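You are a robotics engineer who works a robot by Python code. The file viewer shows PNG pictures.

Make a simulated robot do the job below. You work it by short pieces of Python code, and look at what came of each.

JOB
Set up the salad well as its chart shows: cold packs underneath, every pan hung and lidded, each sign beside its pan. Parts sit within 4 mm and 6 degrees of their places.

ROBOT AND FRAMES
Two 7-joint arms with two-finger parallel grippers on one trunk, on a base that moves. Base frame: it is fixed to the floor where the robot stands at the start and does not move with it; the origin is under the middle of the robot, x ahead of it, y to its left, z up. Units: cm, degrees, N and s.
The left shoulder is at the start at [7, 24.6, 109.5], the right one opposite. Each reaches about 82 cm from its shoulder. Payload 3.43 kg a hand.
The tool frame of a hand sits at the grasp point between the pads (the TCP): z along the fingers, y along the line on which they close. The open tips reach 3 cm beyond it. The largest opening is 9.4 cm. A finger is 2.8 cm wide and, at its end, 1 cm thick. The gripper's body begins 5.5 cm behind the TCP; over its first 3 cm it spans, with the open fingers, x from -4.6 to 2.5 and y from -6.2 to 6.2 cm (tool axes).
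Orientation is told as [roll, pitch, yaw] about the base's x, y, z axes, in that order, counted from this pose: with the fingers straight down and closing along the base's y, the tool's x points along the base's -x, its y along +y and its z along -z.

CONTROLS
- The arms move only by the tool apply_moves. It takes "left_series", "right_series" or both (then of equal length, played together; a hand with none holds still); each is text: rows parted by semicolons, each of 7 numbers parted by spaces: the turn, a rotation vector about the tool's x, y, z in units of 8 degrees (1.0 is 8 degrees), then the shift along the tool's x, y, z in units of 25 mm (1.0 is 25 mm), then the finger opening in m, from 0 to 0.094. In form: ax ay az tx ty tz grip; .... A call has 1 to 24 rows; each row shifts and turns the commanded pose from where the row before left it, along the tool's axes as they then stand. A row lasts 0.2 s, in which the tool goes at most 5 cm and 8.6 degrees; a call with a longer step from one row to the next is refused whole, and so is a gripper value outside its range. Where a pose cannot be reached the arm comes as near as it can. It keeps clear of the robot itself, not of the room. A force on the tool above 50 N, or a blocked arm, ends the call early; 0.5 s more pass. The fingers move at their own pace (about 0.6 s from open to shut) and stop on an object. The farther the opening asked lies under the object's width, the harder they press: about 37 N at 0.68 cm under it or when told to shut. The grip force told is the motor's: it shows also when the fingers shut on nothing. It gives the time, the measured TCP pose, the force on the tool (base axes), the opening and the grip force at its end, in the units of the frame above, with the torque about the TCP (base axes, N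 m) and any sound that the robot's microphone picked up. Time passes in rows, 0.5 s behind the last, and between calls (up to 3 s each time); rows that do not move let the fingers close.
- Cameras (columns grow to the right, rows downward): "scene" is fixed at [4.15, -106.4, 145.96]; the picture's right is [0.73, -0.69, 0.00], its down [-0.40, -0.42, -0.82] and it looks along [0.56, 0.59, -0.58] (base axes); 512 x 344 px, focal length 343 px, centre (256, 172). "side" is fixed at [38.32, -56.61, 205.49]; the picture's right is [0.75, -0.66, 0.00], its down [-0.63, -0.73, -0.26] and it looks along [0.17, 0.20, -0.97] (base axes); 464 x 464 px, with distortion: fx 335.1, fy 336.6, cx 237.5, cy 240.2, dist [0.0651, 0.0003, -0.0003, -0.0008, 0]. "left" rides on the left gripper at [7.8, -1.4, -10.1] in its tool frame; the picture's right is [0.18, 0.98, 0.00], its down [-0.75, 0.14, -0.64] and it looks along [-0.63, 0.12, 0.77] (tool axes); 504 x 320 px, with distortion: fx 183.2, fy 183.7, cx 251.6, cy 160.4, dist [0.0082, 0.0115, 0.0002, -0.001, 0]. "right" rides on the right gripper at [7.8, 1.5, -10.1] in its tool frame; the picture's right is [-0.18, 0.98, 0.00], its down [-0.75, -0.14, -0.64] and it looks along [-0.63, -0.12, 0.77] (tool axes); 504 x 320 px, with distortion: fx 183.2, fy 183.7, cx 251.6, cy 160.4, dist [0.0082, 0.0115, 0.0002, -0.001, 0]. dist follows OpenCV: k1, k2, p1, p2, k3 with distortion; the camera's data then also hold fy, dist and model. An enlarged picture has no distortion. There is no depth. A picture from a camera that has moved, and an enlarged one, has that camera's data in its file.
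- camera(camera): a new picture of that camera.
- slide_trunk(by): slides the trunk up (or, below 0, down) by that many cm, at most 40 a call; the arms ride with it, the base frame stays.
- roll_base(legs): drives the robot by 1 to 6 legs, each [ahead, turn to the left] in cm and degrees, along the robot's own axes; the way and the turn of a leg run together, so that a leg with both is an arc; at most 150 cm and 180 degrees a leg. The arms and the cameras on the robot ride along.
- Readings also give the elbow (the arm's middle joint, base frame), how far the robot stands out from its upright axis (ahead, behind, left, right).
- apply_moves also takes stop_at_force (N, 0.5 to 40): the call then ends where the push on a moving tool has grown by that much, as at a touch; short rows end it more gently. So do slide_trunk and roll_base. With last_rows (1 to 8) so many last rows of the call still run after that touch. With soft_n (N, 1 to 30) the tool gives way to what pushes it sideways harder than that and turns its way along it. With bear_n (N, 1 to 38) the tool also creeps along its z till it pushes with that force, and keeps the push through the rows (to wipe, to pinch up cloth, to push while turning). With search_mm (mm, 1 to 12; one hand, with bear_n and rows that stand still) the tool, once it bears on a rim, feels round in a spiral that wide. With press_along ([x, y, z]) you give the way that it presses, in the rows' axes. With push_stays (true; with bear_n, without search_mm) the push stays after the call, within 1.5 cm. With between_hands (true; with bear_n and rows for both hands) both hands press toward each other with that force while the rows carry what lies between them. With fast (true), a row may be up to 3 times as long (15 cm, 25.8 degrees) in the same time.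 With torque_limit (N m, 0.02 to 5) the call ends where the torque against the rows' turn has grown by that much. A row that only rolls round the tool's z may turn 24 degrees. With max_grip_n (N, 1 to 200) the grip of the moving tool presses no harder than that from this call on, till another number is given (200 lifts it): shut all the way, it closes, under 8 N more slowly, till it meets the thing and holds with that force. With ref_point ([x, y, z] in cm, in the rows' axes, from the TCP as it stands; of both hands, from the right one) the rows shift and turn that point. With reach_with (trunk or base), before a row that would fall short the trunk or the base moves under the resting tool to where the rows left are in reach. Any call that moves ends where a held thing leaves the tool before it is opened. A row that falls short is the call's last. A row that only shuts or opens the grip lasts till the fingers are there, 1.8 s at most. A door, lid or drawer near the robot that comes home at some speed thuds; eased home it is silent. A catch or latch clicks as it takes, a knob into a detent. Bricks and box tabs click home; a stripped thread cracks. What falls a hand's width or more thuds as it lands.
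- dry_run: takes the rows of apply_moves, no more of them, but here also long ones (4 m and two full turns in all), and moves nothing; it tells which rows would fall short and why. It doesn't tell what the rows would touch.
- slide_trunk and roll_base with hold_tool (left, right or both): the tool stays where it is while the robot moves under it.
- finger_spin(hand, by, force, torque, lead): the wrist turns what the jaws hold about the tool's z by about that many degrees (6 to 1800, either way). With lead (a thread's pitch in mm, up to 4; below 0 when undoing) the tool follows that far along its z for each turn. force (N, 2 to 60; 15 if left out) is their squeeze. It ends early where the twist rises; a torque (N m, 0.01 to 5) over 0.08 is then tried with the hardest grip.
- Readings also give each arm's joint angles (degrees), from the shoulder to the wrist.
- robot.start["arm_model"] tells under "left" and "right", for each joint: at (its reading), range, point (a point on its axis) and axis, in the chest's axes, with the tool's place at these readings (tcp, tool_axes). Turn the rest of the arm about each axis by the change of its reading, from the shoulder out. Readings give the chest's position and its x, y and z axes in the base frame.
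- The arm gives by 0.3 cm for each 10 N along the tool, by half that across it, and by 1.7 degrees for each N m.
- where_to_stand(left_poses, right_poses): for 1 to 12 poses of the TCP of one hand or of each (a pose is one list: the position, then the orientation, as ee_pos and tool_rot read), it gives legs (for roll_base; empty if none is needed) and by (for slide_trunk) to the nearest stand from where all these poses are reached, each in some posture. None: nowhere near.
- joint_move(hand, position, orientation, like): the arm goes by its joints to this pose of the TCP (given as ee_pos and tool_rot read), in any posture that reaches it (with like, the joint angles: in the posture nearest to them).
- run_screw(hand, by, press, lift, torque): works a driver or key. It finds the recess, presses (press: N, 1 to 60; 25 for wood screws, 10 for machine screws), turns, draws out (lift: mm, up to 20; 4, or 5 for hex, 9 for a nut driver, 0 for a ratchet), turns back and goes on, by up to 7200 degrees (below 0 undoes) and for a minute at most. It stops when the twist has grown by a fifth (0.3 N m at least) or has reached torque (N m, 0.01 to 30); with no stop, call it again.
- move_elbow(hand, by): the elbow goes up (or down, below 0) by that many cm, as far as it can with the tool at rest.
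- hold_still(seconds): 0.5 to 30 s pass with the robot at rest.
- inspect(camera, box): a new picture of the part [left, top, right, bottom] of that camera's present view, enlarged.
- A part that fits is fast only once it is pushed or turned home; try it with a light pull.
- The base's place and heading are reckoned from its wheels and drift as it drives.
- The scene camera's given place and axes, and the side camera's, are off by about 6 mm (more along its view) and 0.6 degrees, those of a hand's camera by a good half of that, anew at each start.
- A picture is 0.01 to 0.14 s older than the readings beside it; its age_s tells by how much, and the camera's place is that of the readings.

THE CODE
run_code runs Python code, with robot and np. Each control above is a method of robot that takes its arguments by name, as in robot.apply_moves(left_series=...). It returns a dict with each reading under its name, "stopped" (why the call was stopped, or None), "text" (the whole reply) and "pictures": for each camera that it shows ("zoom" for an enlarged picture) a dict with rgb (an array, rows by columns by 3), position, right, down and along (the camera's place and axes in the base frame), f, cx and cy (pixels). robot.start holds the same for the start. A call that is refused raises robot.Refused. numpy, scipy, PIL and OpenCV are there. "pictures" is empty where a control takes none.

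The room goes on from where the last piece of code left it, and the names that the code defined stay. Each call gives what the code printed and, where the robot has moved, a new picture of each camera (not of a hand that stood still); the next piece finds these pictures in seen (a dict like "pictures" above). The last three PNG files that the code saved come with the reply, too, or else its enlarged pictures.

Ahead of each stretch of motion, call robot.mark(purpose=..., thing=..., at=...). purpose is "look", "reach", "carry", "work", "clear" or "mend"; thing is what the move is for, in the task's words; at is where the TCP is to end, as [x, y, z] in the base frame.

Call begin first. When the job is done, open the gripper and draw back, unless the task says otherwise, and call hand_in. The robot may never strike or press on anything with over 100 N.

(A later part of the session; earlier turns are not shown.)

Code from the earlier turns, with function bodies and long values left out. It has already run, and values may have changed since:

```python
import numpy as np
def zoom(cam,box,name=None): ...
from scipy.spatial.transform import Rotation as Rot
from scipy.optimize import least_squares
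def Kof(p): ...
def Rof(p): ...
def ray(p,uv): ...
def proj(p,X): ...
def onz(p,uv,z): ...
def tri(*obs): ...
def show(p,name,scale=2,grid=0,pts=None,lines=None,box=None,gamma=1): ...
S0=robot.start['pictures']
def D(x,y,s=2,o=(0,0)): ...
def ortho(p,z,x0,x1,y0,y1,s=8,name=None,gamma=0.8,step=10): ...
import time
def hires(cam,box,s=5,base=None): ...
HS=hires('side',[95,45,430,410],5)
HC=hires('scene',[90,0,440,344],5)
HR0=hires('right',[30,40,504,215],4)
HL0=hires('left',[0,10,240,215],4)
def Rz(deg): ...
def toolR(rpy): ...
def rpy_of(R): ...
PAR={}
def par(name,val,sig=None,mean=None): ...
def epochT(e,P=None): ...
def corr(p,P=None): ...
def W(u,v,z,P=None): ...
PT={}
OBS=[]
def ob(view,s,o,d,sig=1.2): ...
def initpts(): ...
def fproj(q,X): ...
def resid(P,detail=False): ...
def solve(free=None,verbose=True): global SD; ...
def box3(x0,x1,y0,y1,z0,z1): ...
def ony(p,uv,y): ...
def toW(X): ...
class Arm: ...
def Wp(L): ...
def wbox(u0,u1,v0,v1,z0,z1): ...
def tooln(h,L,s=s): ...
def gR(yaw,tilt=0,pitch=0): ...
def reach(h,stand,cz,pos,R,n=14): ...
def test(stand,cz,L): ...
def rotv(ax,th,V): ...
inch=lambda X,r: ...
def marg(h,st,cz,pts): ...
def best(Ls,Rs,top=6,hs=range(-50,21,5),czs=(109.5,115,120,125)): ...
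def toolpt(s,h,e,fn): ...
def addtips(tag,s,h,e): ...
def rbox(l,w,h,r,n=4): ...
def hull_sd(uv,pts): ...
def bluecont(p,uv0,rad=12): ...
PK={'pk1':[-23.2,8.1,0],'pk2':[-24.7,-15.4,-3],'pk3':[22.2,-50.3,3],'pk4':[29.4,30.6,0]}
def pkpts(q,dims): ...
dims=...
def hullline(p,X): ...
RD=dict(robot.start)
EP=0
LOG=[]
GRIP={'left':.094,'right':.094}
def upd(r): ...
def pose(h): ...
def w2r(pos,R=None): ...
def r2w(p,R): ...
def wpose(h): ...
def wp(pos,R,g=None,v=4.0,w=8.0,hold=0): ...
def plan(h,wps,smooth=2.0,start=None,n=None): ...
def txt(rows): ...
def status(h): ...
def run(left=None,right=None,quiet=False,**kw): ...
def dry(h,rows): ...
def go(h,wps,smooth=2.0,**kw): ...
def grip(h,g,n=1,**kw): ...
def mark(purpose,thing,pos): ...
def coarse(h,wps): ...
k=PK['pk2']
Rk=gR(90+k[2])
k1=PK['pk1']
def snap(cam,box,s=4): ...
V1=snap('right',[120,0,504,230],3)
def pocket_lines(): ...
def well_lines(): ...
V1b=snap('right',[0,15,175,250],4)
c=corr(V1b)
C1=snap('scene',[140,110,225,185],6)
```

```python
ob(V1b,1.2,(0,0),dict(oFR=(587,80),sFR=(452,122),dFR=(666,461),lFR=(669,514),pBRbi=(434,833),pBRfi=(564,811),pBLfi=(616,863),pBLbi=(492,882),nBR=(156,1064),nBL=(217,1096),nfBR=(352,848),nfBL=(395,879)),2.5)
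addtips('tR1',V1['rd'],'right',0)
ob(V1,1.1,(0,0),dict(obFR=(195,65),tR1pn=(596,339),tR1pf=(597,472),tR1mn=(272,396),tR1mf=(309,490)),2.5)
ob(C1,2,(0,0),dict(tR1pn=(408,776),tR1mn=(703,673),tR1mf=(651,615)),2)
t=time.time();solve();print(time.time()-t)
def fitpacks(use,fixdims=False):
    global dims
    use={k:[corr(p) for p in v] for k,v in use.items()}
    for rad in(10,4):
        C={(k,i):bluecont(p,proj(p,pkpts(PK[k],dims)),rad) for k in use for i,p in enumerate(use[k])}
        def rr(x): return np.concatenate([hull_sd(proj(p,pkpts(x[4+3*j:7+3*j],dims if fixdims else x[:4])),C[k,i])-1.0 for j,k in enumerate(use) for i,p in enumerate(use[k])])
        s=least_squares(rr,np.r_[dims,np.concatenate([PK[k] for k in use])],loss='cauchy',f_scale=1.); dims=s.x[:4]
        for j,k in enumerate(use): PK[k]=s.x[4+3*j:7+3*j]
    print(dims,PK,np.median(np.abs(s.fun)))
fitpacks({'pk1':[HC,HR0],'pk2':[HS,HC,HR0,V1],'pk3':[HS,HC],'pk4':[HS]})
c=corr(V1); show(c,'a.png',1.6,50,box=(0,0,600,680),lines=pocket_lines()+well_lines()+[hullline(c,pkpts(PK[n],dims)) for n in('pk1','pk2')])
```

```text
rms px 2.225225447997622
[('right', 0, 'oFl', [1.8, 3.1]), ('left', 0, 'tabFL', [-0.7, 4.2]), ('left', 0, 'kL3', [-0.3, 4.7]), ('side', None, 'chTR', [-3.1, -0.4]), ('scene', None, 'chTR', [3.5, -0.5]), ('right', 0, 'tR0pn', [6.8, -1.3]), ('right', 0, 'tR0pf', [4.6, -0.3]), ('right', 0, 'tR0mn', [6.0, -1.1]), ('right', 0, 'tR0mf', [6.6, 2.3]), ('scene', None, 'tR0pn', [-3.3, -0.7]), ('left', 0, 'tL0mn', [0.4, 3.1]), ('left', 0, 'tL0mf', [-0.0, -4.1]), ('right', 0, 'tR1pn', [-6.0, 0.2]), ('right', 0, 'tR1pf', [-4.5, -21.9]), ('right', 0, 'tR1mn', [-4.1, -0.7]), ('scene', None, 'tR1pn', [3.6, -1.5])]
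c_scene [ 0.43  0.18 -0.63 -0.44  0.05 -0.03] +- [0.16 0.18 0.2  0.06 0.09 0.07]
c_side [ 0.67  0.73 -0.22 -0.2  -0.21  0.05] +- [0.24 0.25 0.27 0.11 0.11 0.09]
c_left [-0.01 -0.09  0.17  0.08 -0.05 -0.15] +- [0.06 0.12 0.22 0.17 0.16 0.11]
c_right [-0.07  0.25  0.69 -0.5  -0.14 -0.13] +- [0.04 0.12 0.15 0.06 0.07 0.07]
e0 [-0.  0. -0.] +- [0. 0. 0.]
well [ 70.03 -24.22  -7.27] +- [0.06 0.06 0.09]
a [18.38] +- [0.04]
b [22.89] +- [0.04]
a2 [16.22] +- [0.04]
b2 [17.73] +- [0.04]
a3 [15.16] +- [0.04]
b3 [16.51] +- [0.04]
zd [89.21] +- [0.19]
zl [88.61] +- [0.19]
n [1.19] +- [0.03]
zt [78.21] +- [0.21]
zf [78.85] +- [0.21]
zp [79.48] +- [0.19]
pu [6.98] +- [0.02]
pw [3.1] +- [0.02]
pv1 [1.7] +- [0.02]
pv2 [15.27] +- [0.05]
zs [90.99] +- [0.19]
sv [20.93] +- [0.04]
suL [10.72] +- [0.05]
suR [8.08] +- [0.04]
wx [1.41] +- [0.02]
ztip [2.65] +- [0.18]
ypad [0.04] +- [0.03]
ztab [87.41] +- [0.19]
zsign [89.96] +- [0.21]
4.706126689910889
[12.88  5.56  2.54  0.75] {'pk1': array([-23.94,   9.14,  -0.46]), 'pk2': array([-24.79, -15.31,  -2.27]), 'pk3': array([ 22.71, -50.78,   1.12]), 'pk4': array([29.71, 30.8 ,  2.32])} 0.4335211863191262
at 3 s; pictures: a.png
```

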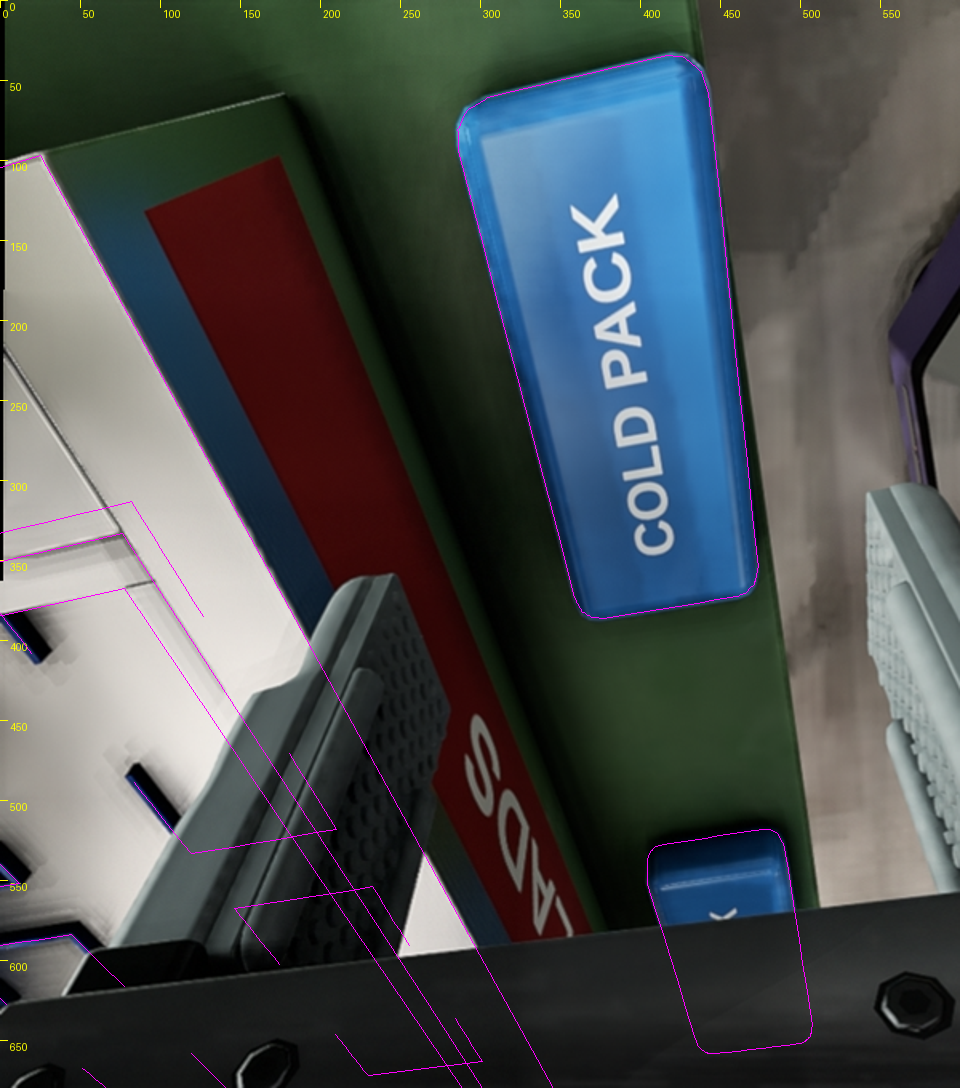

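```python
OBS[:]=[o for o in OBS if o[1]!='tR1pf']
k=PK['pk2']; Rk=gR(90+k[2])
rows,_=plan('right',[wp((k[0],k[1],81.6),Rk,v=3)])
rows=np.vstack([rows,np.r_[np.zeros(6),.072],np.r_[np.zeros(6),.048],np.r_[np.zeros(6),.048]])
r=run(right=rows)
V2=snap('right',[130,0,400,220],3); c=corr(V2)
show(c,'a.png',1.2,50,lines=[hullline(c,pkpts(PK[n],dims)) for n in('pk2',)])
```

```text
rows 10 clock 6.4 ["right joints allow a turn about the tool's z of: [190.0, -150.0]"]
right well [-24.73 -15.23  81.73] rpy [ 0.2  -0.1  87.47] open 5.54 gripF 36.1 F [-0.3, 0.7, 0.5] T [-0.01, 0.01, 0.03] q [110.7, 77.2, 52.7, 113.8, -67.4, -86.3, -19.5] elb [15.65, -52.36, 111.29] chest z 109.52
at 6 s; pictures: scene, right, side, a.png
```

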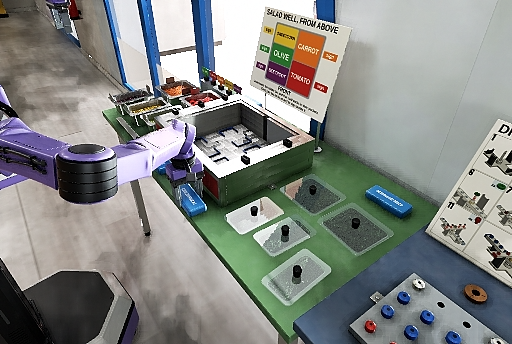

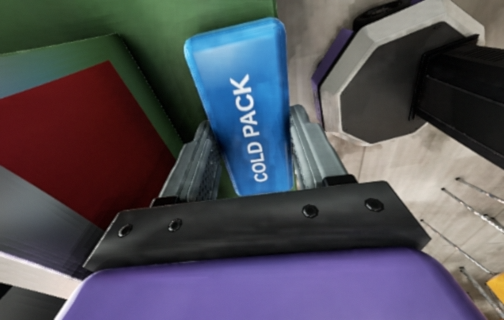

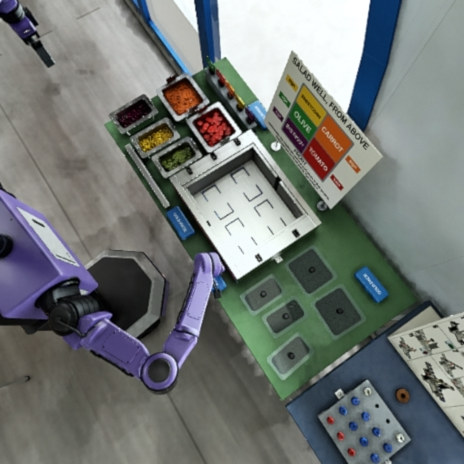

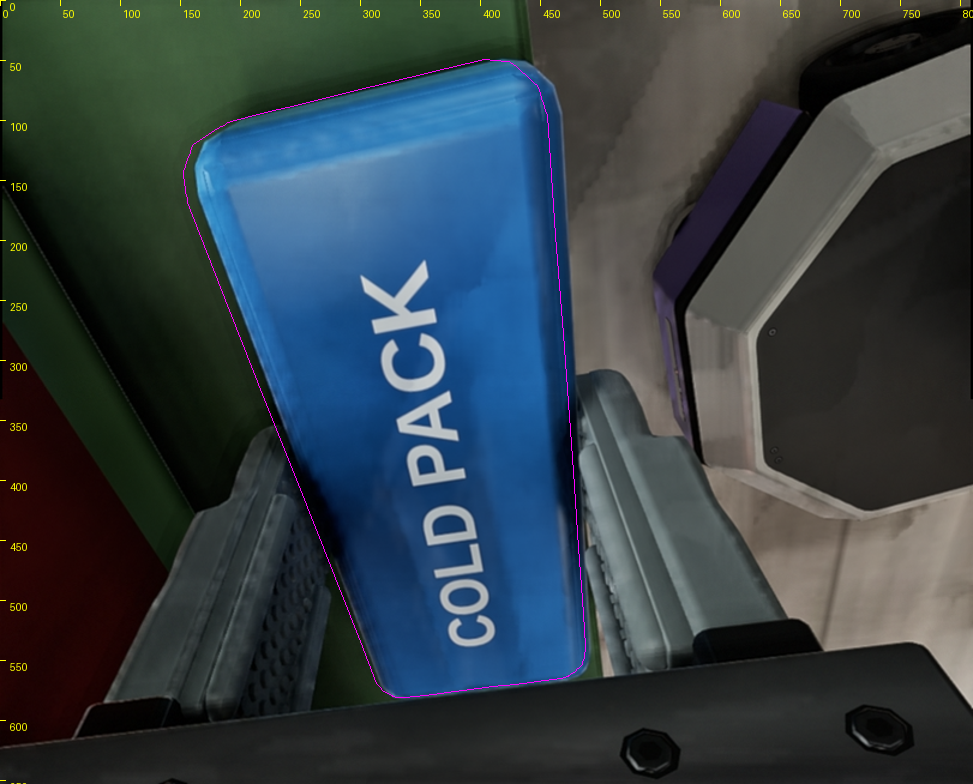

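```python
fitpacks({'pk2':[V2]},True)
HELD={}
def hold(h,pos,R):
    p,Rt=wpose(h); HELD[h]=(Rt.T@(np.array(pos)-p),Rt.T@R); print('in hand',HELD[h][0],Rot.from_matrix(HELD[h][1]).as_euler('xyz',degrees=True))
def tcp_for(h,pos,R=np.eye(3)):
    t,Rh=HELD[h]; Rt=R@Rh.T; return np.array(pos,float)-Rt@t,Rt
def held_pose(h):
    p,Rt=wpose(h); t,Rh=HELD[h]; return p+Rt@t,Rt@Rh
F=lambda k:float(PAR[k][0])
k=PK['pk2']; hold('right',(k[0],k[1],F('zt')),Rz(k[2]))
pvc=(F('pv1')+F('pv2'))/2
tp,tR=tcp_for('right',(-F('pu'),-pvc,F('zf'))); print(tp,rpy_of(tR))
p,R=wpose('right')
mark('carry','cold pack',tp)
r=go('right',[wp((p[0],p[1],96),R,v=3.5),wp((tp[0],tp[1],96),tR,v=3.5),wp(tp+[0,0,2.5],tR,v=3)])
V3=snap('right',[110,0,400,220],3); c=corr(V3)
def heldpk(h):
    p,R=held_pose(h); return np.array([W(*x) for x in rbox(*dims)@R.T+p])
show(c,'a.png',1.2,50,lines=[hullline(c,heldpk('right'))]+pocket_lines())
```

```text
[12.88 47.21 23.99  0.7 ] {'pk1': array([-23.94,   9.14,  -0.46]), 'pk2': array([-24.92, -15.25,  -2.71]), 'pk3': array([ 22.71, -50.78,   1.12]), 'pk4': array([29.71, 30.8 ,  2.32])} 0.34563894669625483
in hand [0.03 0.17 3.52] [179.9    0.2  -89.82]
[-6.79 -8.45 82.37] [ 0.2  -0.1  90.18]
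rows 16 clock 10.2 ["right joints allow a turn about the tool's z of: [250.0, -140.0]"]
right well [-6.97 -8.52 85.  ] rpy [ 0.1   0.   90.47] open 5.54 gripF 36.9 F [0.4, 0.1, -1.7] T [-0.03, 0.02, 0.01] q [100.2, 39.7, 62.3, 65.5, -47.4, -88.8, -35.4] elb [30.71, -41.0, 112.21] chest z 109.32
at 10 s; pictures: scene, right, side, a.png
```

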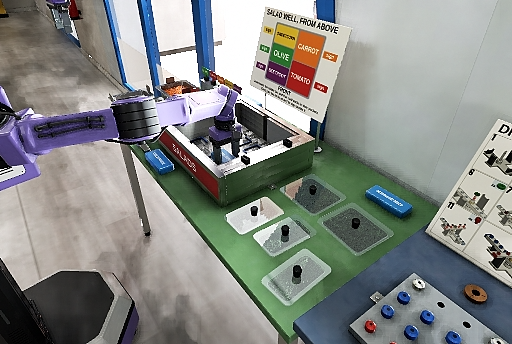

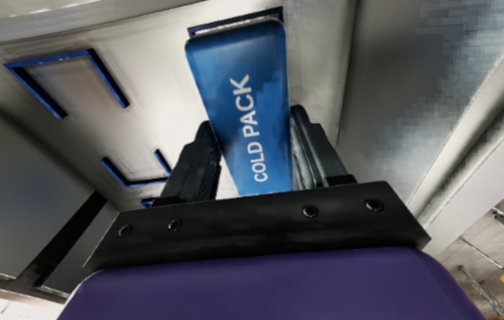

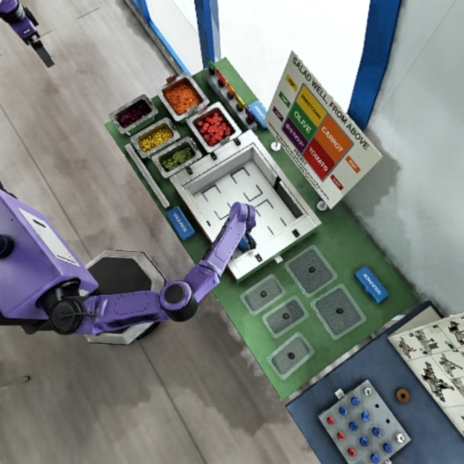

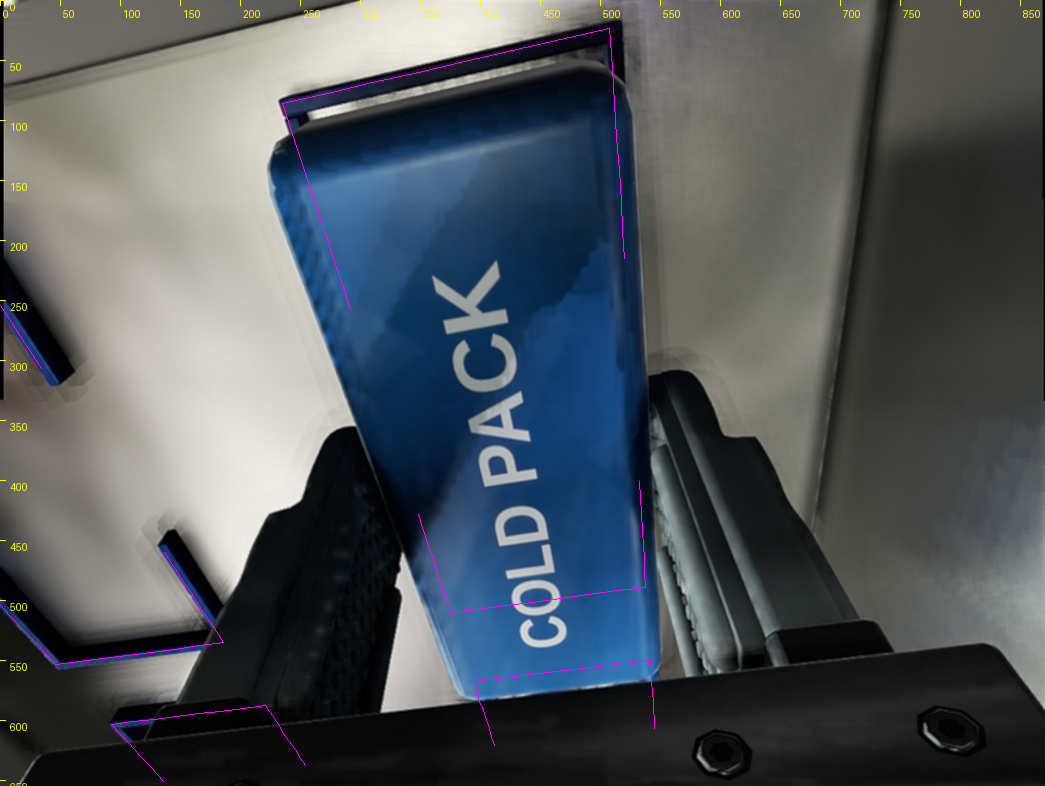

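```python
dims=np.array([12.88,5.56,2.54,.75])
def fitpack(name,views,z=None):
    vs=[corr(p) for p in views]
    for rad in(14,5):
        C=[bluecont(p,proj(p,pkpts(PK[name],dims)),rad) for p in vs]
        s=least_squares(lambda x:np.concatenate([hull_sd(proj(p,pkpts(x,dims)),c)-1.0 for p,c in zip(vs,C)]),PK[name],loss='cauchy',f_scale=1.); PK[name]=s.x
    print(name,PK[name],np.median(np.abs(s.fun)),[len(c) for c in C])
V3b=snap('right',[0,30,180,215],3)
ob(V3,1.2,(0,0),dict(pFRfo=(613,27),pFRbo=(283,103),pBRbi=(58,667),pBLbi=(113,726)),2)
solve(verbose=False); print(PAR['well'],PAR['c_right'],PAR['zf'])
fitpack('pk2',[V2]); k=PK['pk2']
p,Rt=r2w(np.array(V2['rd']['right_ee_pos']),toolR(V2['rd']['right_tool_rot'])); HELD['right']=(Rt.T@(np.array([k[0],k[1],F('zt')])-p),Rt.T@Rz(k[2])); print(HELD['right'][0],held_pose('right')[0])
c=corr(V3);show(c,'a.png',1.2,50,lines=[hullline(c,heldpk('right'))]+pocket_lines())
c=corr(V3b);show(c,'b.png',1.5,50,lines=pocket_lines()+well_lines())
```

```text
[ 69.98 -24.21  -7.25] [-0.07  0.28  0.7  -0.46 -0.14 -0.14] [78.89]
pk2 [-24.88 -15.23  -2.92] 0.7388179358238602 [1333]
[0.02 0.18 3.47] [-7.11 -8.53 81.53]
at 10 s; pictures: a.png, b.png
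```

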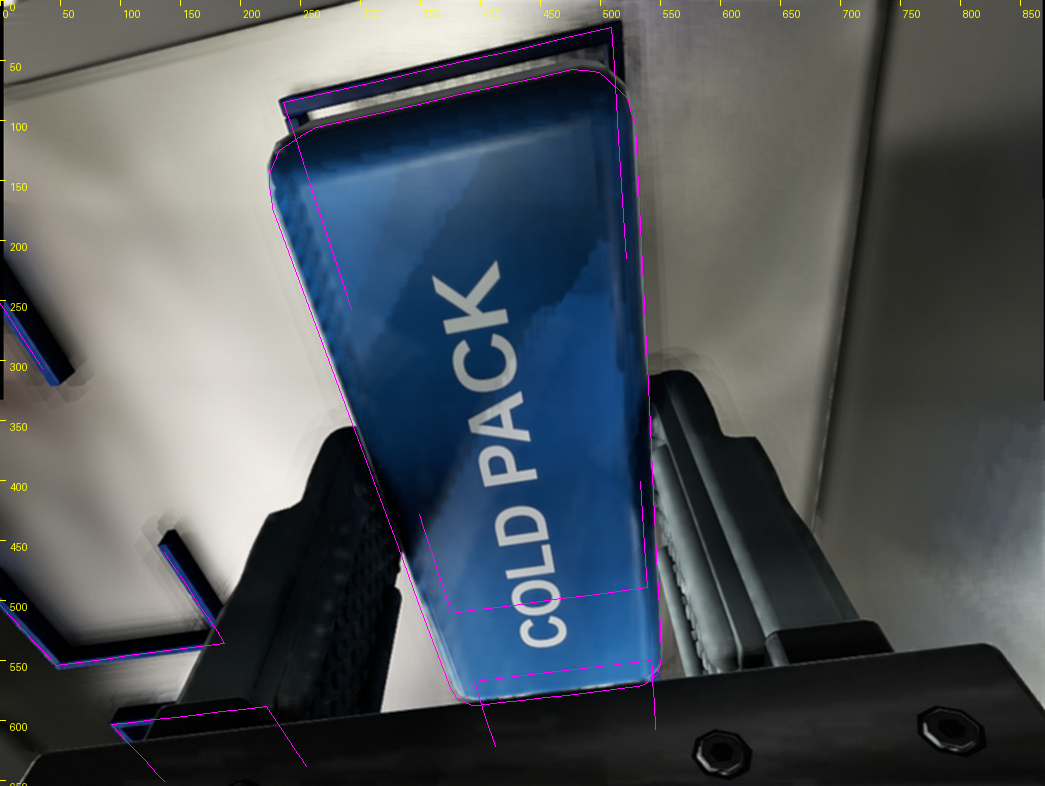

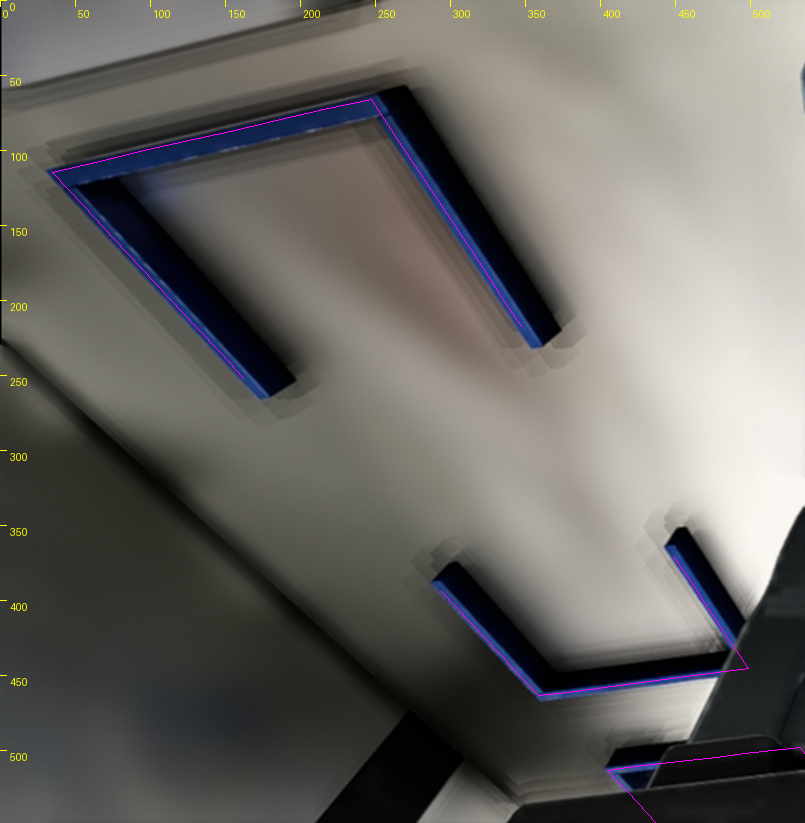

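```python
tp,tR=tcp_for('right',(-F('pu'),-pvc+.15,F('zf')))
r=go('right',[wp(tp+[0,0,1.3],tR,v=.6),wp(tp+[0,0,-.35],tR,v=.45)],smooth=1,stop_at_force=5)
print(held_pose('right')[0],F('zf'))
```

```text
STOPPED stopped in row 7 (right hand): the force on the tool changed by as much as was asked; the commanded pose now lies on the row's line, as far along as the tool got
rows 7 clock 12.1 ["right joints allow a turn about the tool's z of: [250.0, -140.0]", "stopped in row 7 (right hand): the force on the tool changed by as much as was asked; the commanded pose now lies on the row's line, as far along as the tool got"]
right well [-6.67 -8.33 83.14] rpy [-0.2   0.2  90.35] open 5.54 gripF 36.9 F [0.3, 0.5, 0.9] T [-0.06, -0.07, 0.01] q [96.3, 39.2, 65.3, 64.1, -50.9, -87.7, -35.5] elb [31.11, -40.74, 110.86] chest z 109.48
[-6.84 -8.35 79.67] 78.89194828366008
at 12 s; pictures: scene, right, side
```

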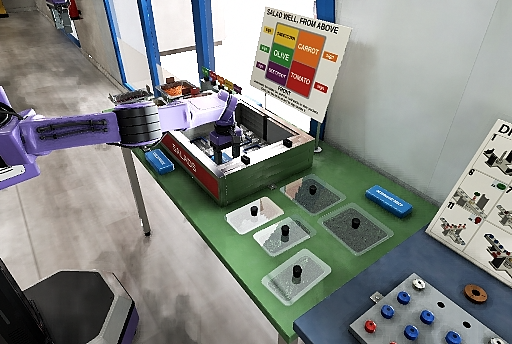

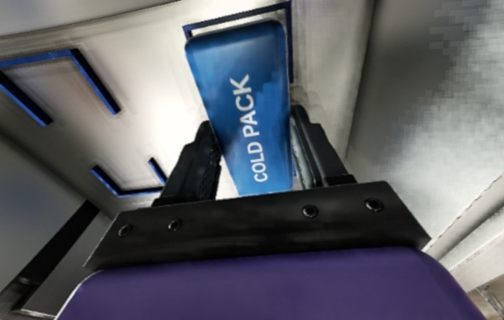

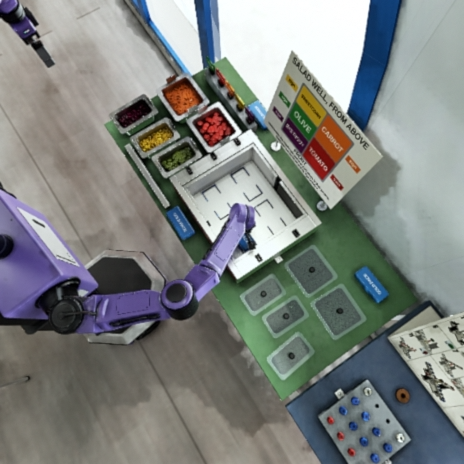

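```python
V4=snap('right',[150,0,330,200],4); c=corr(V4)
show(c,'a.png',1.3,50,gamma=.7)
p,R=held_pose('right'); print(p,Rot.from_matrix(R).as_euler('xyz',degrees=True))
show(c,'b.png',1.3,50,gamma=.7,lines=[hullline(c,heldpk('right'))]+pocket_lines())
```

```text
[-6.84 -8.35 79.67] [-0.3  -0.4  -0.02]
at 12 s; pictures: a.png, b.png
```

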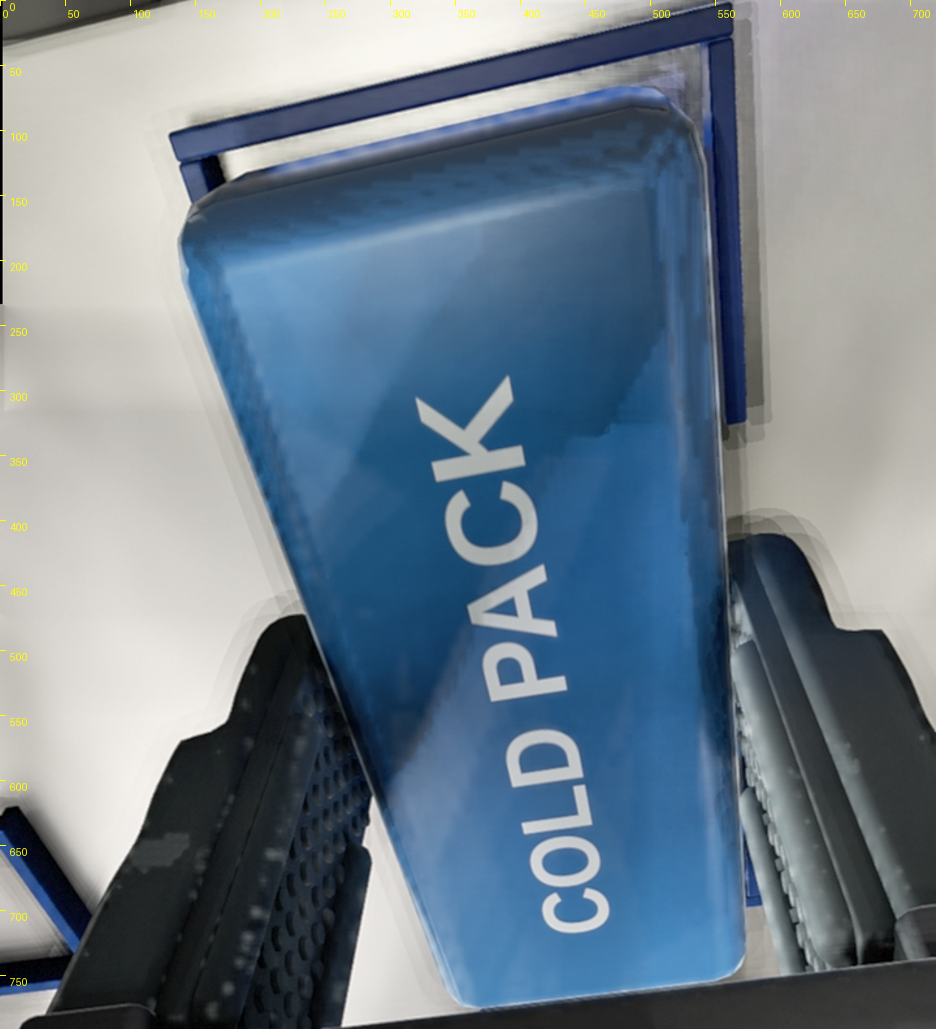

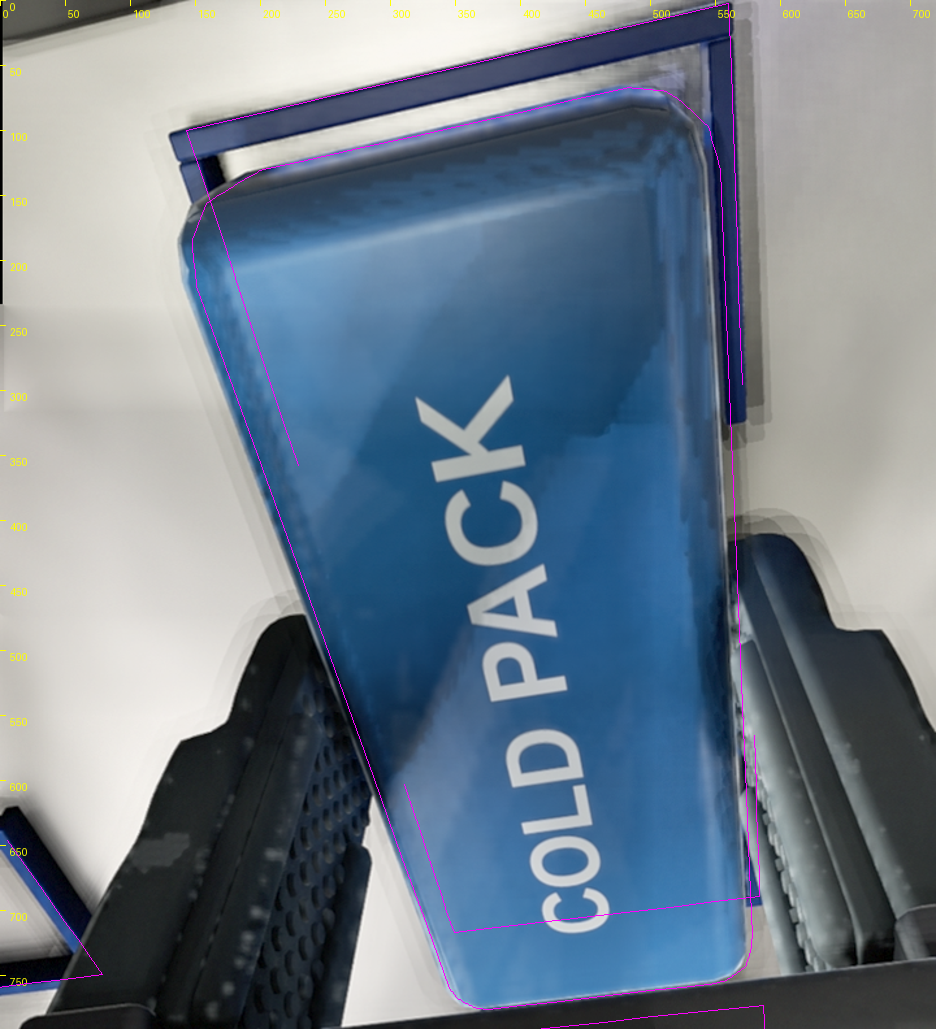

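```python
def mount(p,s,h):
    R=toolR(s[h+'_tool_rot']); return R.T@(p['position']-np.array(s[h+'_ee_pos'])),R.T@Rof(p).T
for n,p,s in[('start',S0['right'],robot.start),('HR0',HR0,robot.start),('V1',V1,V1['rd']),('V1b',V1b,V1['rd']),('V2',V2,V2['rd']),('V3',V3,V3['rd']),('V4',V4,V4['rd']),('movepic',r['pictures'].get('right',seen['right']),RD)]:
    t,R=mount(p,s,'right'); print(n,t,Rot.from_matrix(R).as_euler('xyz',degrees=True),p['position'])
rr_=robot.camera(camera='right'); print(rr_.keys()); print(rr_['text'])
rr_=robot.inspect(camera='right',box=[150,0,276,80]); print(rr_.keys(), rr_['text'])
print(mount(S0['left'],robot.start,'left'))
```

```text
start [  7.92   1.38 -10.2 ] [-39.8    0.02 100.66] [ 31.42 -26.19 127.9 ]
HR0 [  7.92   1.38 -10.2 ] [-39.8    0.02 100.66] [ 31.42 -26.19 127.9 ]
V1 [  7.96   1.62 -10.17] [-40.04   0.02 100.68] [ 40.55 -43.84 103.98]
V1b [  7.96   1.62 -10.17] [-40.04   0.02 100.68] [ 40.55 -43.84 103.98]
V2 [  7.86   1.71 -10.24] [-39.99   0.04 100.76] [ 40.58 -43.68  91.96]
V3 [  7.92   1.68 -10.16] [-39.87   0.08 100.68] [ 59.45 -39.46  95.16]
V4 [  7.84   1.58 -10.25] [-39.86  -0.1  100.63] [ 59.77 -39.18  93.41]
movepic [  7.84   1.58 -10.25] [-39.86  -0.1  100.63] [ 59.77 -39.18  93.41]
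dict_keys(['stopped', 'text', 'taken', 'pictures'])
taken
dict_keys(['stopped', 'text', '4.03 times; it has an f, cx and cy of its own', 'pictures']) 4.03 times; it has an f, cx and cy of its own
(array([  7.79,  -1.45, -10.17]), array([[ 0.18, -0.76, -0.63],
       [ 0.98,  0.14,  0.12],
       [-0.  , -0.64,  0.77]]))
at 12 s; pictures: 149_zoom.png
```

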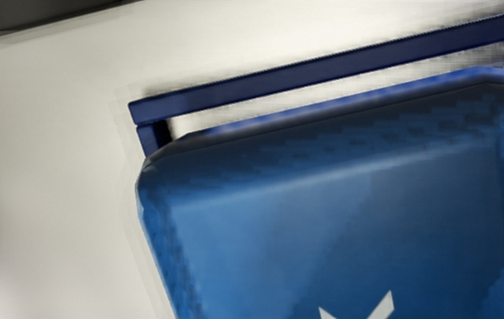

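```python
MS={'right':[mount(p,s,'right') for p,s in[(HR0,robot.start),(V1,V1['rd']),(V2,V2['rd']),(V3,V3['rd']),(V4,V4['rd'])]],'left':[mount(S0['left'],robot.start,'left')]}
def getmount(h):
    n=len(MS[h]); nom=np.array([7.8,1.5 if h=='right' else -1.4,-10.1])
    return (np.sum([m[0] for m in MS[h]],0)+5*nom)/(n+5),Rot.from_matrix(np.array([m[1] for m in MS[h]])).mean().as_matrix()
MT={h:getmount(h) for h in MS}; print(MT['right'][0],MT['left'][0])
def campose(p,h=None):
    t,Rm=MT[h or p['cam']]; R=Rof(p).T@Rm.T; return p['position']-R@t,R
CUR={'right':campose(V4),'left':campose(HL0)}
def pose(h): return CUR[h]
def upd(r):
    for k,v in r.items():
        if k not in('pictures','text'): RD[k]=v
    LOG.append({k:v for k,v in r.items() if k!='pictures'})
    for h in('left','right'):
        p=r['pictures'].get(h) or robot.camera(camera=h)['pictures'][h]
        if h+'_ee_pos' in r: MS[h].append(mount(p,r,h))
        CUR[h]=campose(p,h)
    return r
def addtips(tag,view,h,e):
    g=view['rd'][h+'_opening']/2
    def mk(sx,sy):
        def f(P):
            p,R=campose(view,h); Re,te=epochT(e,P); return Re@(p+R@np.array([sx*P['wx'][0],sy*(g+P['ypad'][0]),P['ztip'][0]]))+te
        return f
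    for sy,ny in((1,'p'),(-1,'m')):
        for sx,nx in((1,'n'),(-1,'f')): PT[tag+ny+nx]=mk(sx,sy)
HR0['rd']=HL0['rd']=robot.start
addtips('tR0',HR0,'right',0);addtips('tL0',HL0,'left',0);addtips('tR1',V1,'right',0)
ob(V3b,1.5,(0,0),dict(pBRbo=(63,178),pBRfo=(379,105),pBRbi=(541,696)),2)
ob(V4,1.3,(0,0),dict(pFRbo=(186,145),pFRfo=(720,21)),2)
solve()
fitpack('pk2',[V2]); k=PK['pk2']
p,Rt=r2w(*campose(V2)); HELD['right']=(Rt.T@(np.array([k[0],k[1],F('zt')])-p),Rt.T@Rz(k[2])); print(HELD['right'][0],held_pose('right')[0])
for v in(V1,V2,V3,V4): print(r2w(*campose(v))[0],rpy_of(r2w(*campose(v))[1]))
c=corr(V4);show(c,'b.png',1.3,50,gamma=.7,lines=[hullline(c,heldpk('right'))]+pocket_lines())
```

```text
[  7.85   1.55 -10.15] [  7.8   -1.41 -10.11]
rms px 1.5361745233699502
[('right', 0, 'oFl', [1.7, 3.3]), ('left', 0, 'tabFL', [-0.7, 4.3]), ('left', 0, 'kL3', [-0.1, 5.0]), ('side', None, 'chTR', [-3.1, -0.4]), ('scene', None, 'chTR', [3.5, -0.5]), ('scene', None, 'tR0pn', [-3.0, -0.4]), ('left', 0, 'tL0mn', [-0.2, 6.1]), ('left', 0, 'tL0mf', [-0.8, -4.5]), ('right', 0, 'pFRfo', [-3.3, 6.8]), ('right', 0, 'pFRbo', [0.7, 5.3]), ('right', 0, 'pFRfo', [2.8, -3.0])]
c_scene [ 0.57  0.25 -0.69 -0.41 -0.02 -0.08] +- [0.14 0.17 0.17 0.05 0.07 0.06]
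c_side [ 0.73  0.75 -0.28 -0.19 -0.23 -0.05] +- [0.24 0.25 0.24 0.11 0.11 0.07]
c_left [-0.03 -0.05 -0.02  0.14  0.13 -0.13] +- [0.05 0.13 0.2  0.15 0.14 0.11]
c_right [-0.14  0.19  0.7  -0.54 -0.06 -0.17] +- [0.03 0.11 0.14 0.05 0.06 0.06]
e0 [-0.  0. -0.] +- [0. 0. 0.]
well [ 70.06 -24.19  -7.17] +- [0.03 0.05 0.08]
a [18.4] +- [0.03]
b [22.92] +- [0.03]
a2 [16.24] +- [0.03]
b2 [17.76] +- [0.04]
a3 [15.18] +- [0.03]
b3 [16.53] +- [0.04]
zd [89.15] +- [0.18]
zl [88.56] +- [0.18]
n [1.19] +- [0.03]
zt [78.14] +- [0.2]
zf [78.79] +- [0.2]
zp [79.41] +- [0.19]
pu [6.96] +- [0.02]
pw [3.09] +- [0.02]
pv1 [1.7] +- [0.02]
pv2 [15.24] +- [0.04]
zs [90.94] +- [0.18]
sv [20.96] +- [0.04]
suL [10.73] +- [0.05]
suR [8.09] +- [0.04]
wx [1.38] +- [0.02]
ztip [2.69] +- [0.17]
ypad [0.04] +- [0.03]
ztab [87.39] +- [0.18]
zsign [89.93] +- [0.2]
pk2 [-24.94 -15.28  -2.81] 0.7135433200127892 [1300]
[ 0.07 -0.01  3.69] [-6.75 -8.44 79.54]
[-24.98 -15.38  93.84] [ 0.09 -0.12 87.77]
[-24.93 -15.22  81.83] [ 0.21 -0.18 87.3 ]
[-7.15 -8.62 85.  ] [ 0.18  0.03 90.37]
[-6.78 -8.35 83.23] [-0.3   0.27 90.32]
at 12 s; pictures: b.png
```

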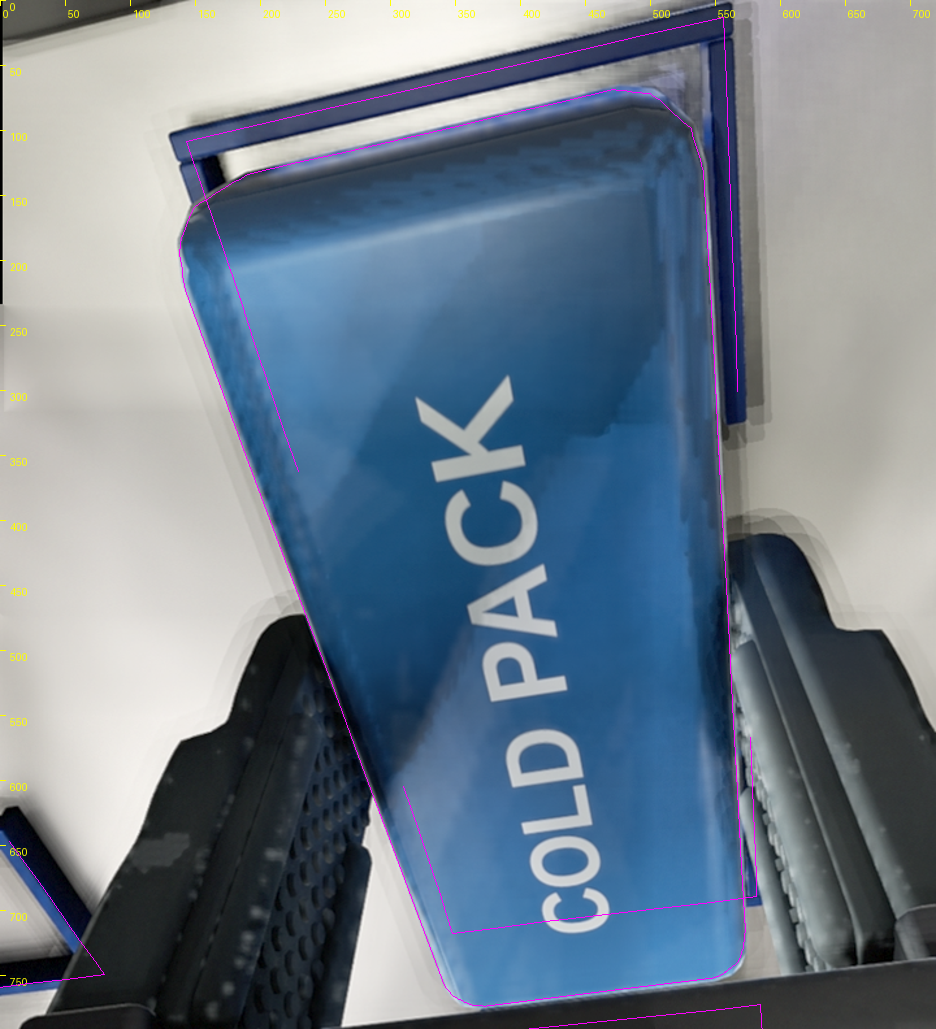

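```python
def rel(h,steps,smooth=1.0,**kw):
    """steps: (offset from present pose in well axes, speed cm/row[, grip])"""
    p,R=wpose(h); return go(h,[wp(p+np.array(s[0]),R,v=s[1],g=s[2] if len(s)>2 else None) for s in steps],smooth=smooth,**kw)
r=rel('right',[((-.24,-.04,.05),.15),((-.24,-.04,-1.15),.3)],stop_at_force=6)
print(held_pose('right')[0],F('zf'))
```

```text
STOPPED stopped in row 7 (right hand): the force on the tool changed by as much as was asked; the commanded pose now lies on the row's line, as far along as the tool got
rows 7 clock 14.3 ["right joints allow a turn about the tool's z of: [250.0, -140.0]", "stopped in row 7 (right hand): the force on the tool changed by as much as was asked; the commanded pose now lies on the row's line, as far along as the tool got"]
right well [-7.09 -8.47 82.59] rpy [ 0.25 -0.14 90.39] open 5.54 gripF 36.4 F [0.6, -0.1, 1.5] T [0.09, 0.01, 0.02] q [95.7, 39.3, 64.9, 64.1, -50.6, -86.8, -36.2] elb [30.93, -41.05, 110.65] chest z 109.49
[-7.1  -8.54 78.9 ] 78.7926131847559
at 14 s; pictures: scene, right, side
```

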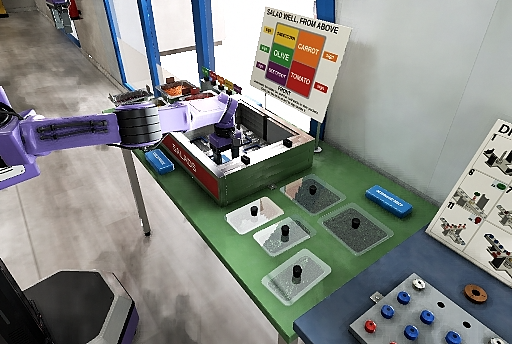

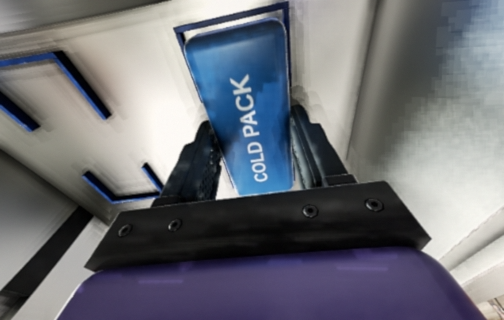

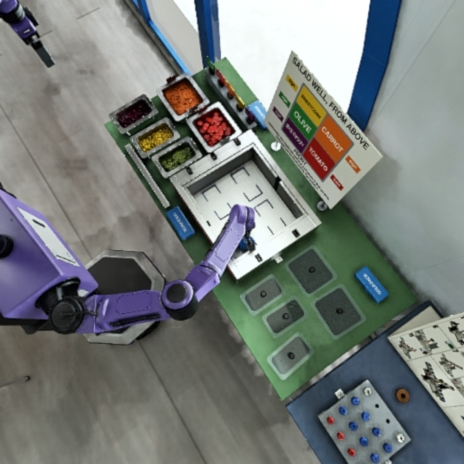

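```python
fitpack('pk1',[HC,HR0,V1]); k=PK['pk1']; Rk=gR(90+k[2])
p,R=wpose('right')
mark('clear','cold pack',p+[0,0,12])
rows1=np.array([np.r_[np.zeros(6),.072]])
GRIP['right']=.072
rows2,_=plan('right',[wp((p[0],p[1],95.5),R,v=4),wp((k[0]-.35,k[1],95.5),Rk,v=4),wp((k[0]-.35,k[1],92.5),Rk,v=3)])
r=run(right=np.vstack([rows1,rows2]))
V5=snap('right',[60,0,330,210],3); c=corr(V5)
fitpack('pk1',[V5])
show(c,'a.png',1.2,50,lines=[hullline(c,pkpts(PK['pk1'],dims))]+well_lines())
Z=snap('side',[195,185,275,265],5); show(Z,'b.png',1.6,lines=pocket_lines()) if False else show(corr(Z),'b.png',1.6,lines=pocket_lines())
```

```text
pk1 [-23.97   9.14  -0.49] 0.5613146958285142 [331, 621, 190]
rows 14 clock 17.9 ["right joints allow a turn about the tool's z of: [230.0, -220.0]"]
right well [-24.26   9.45  92.3 ] rpy [-0.35 -0.13 89.3 ] open 7.24 gripF 0.0 F [-0.1, 0.7, -0.7] T [0.02, -0.02, 0.03] q [116.9, 36.0, 62.7, 106.9, -46.3, -88.2, 7.1] elb [29.7, -39.32, 119.48] chest z 109.44
pk1 [-24.01   9.27  -0.31] 0.44140001212042534 [949]
at 18 s; pictures: scene, right, side, a.png, b.png
```

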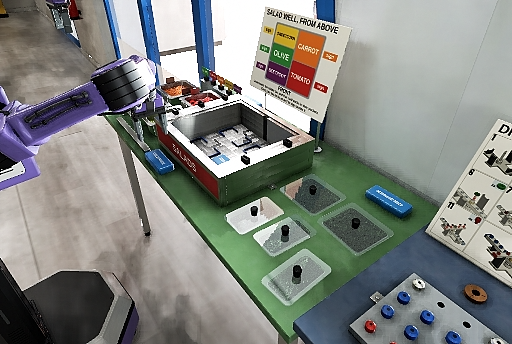

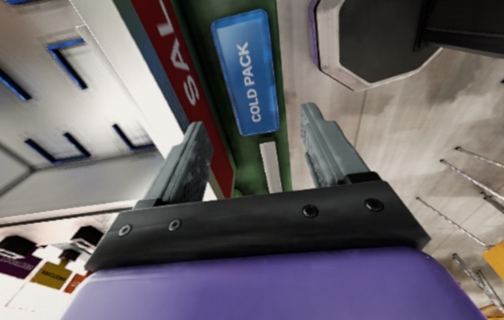

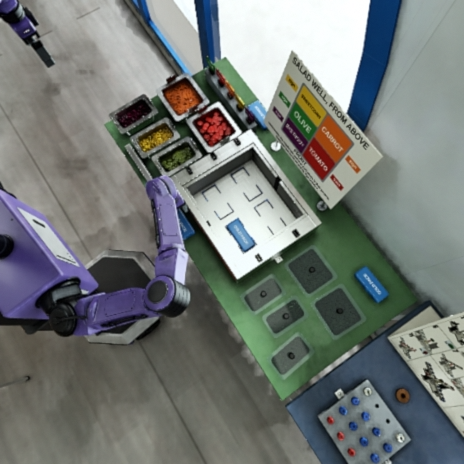

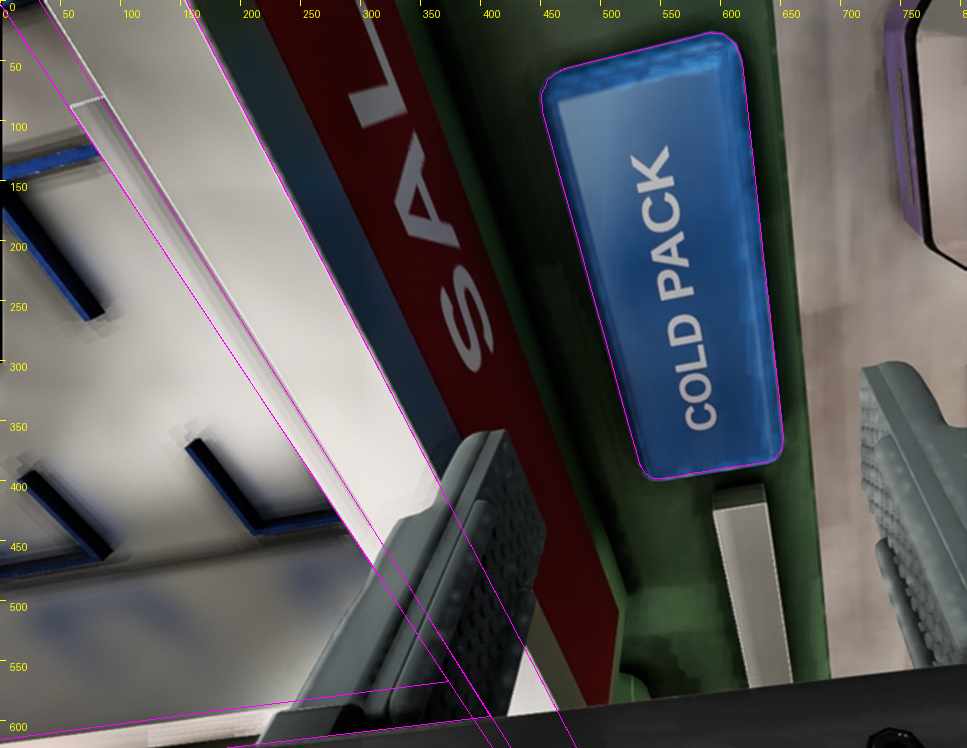

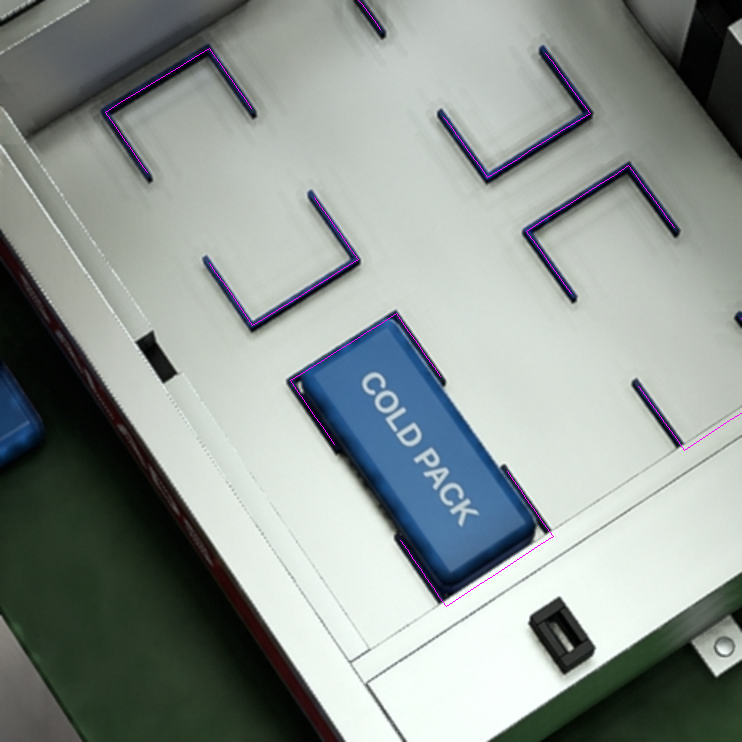

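```python
k=PK['pk1']; Rk=gR(90+k[2])
mark('reach','cold pack',(k[0]-.35,k[1],81.6))
rows,_=plan('right',[wp((k[0]-.38,k[1],81.6),Rk,v=2.5)])
rows=np.vstack([rows,np.r_[np.zeros(6),.072],np.r_[np.zeros(6),.048],np.r_[np.zeros(6),.048]])
r=run(right=rows)
V6=snap('right',[170,0,310,205],3); c=corr(V6); fitpack('pk1',[V6]); k=PK['pk1']
hold('right',(k[0],k[1],F('zt')),Rz(k[2]))
show(c,'a.png',1.0,50,lines=[hullline(c,pkpts(PK['pk1'],dims))])
```

```text
rows 10 clock 20.9 ["right joints allow a turn about the tool's z of: [230.0, -190.0]"]
right well [-24.25   9.21  81.62] rpy [-0.01  0.08 89.74] open 5.54 gripF 36.7 F [0.0, -0.3, -0.3] T [0.07, -0.02, 0.01] q [104.3, 33.9, 59.0, 104.6, -61.9, -77.0, 5.3] elb [32.11, -38.7, 114.47] chest z 109.52
pk1 [-24.26   9.18  -0.13] 1.170571872583821 [1307]
in hand [0.03 0.02 3.48] [-179.92   -0.01  -90.13]
at 21 s; pictures: scene, right, side, a.png
```

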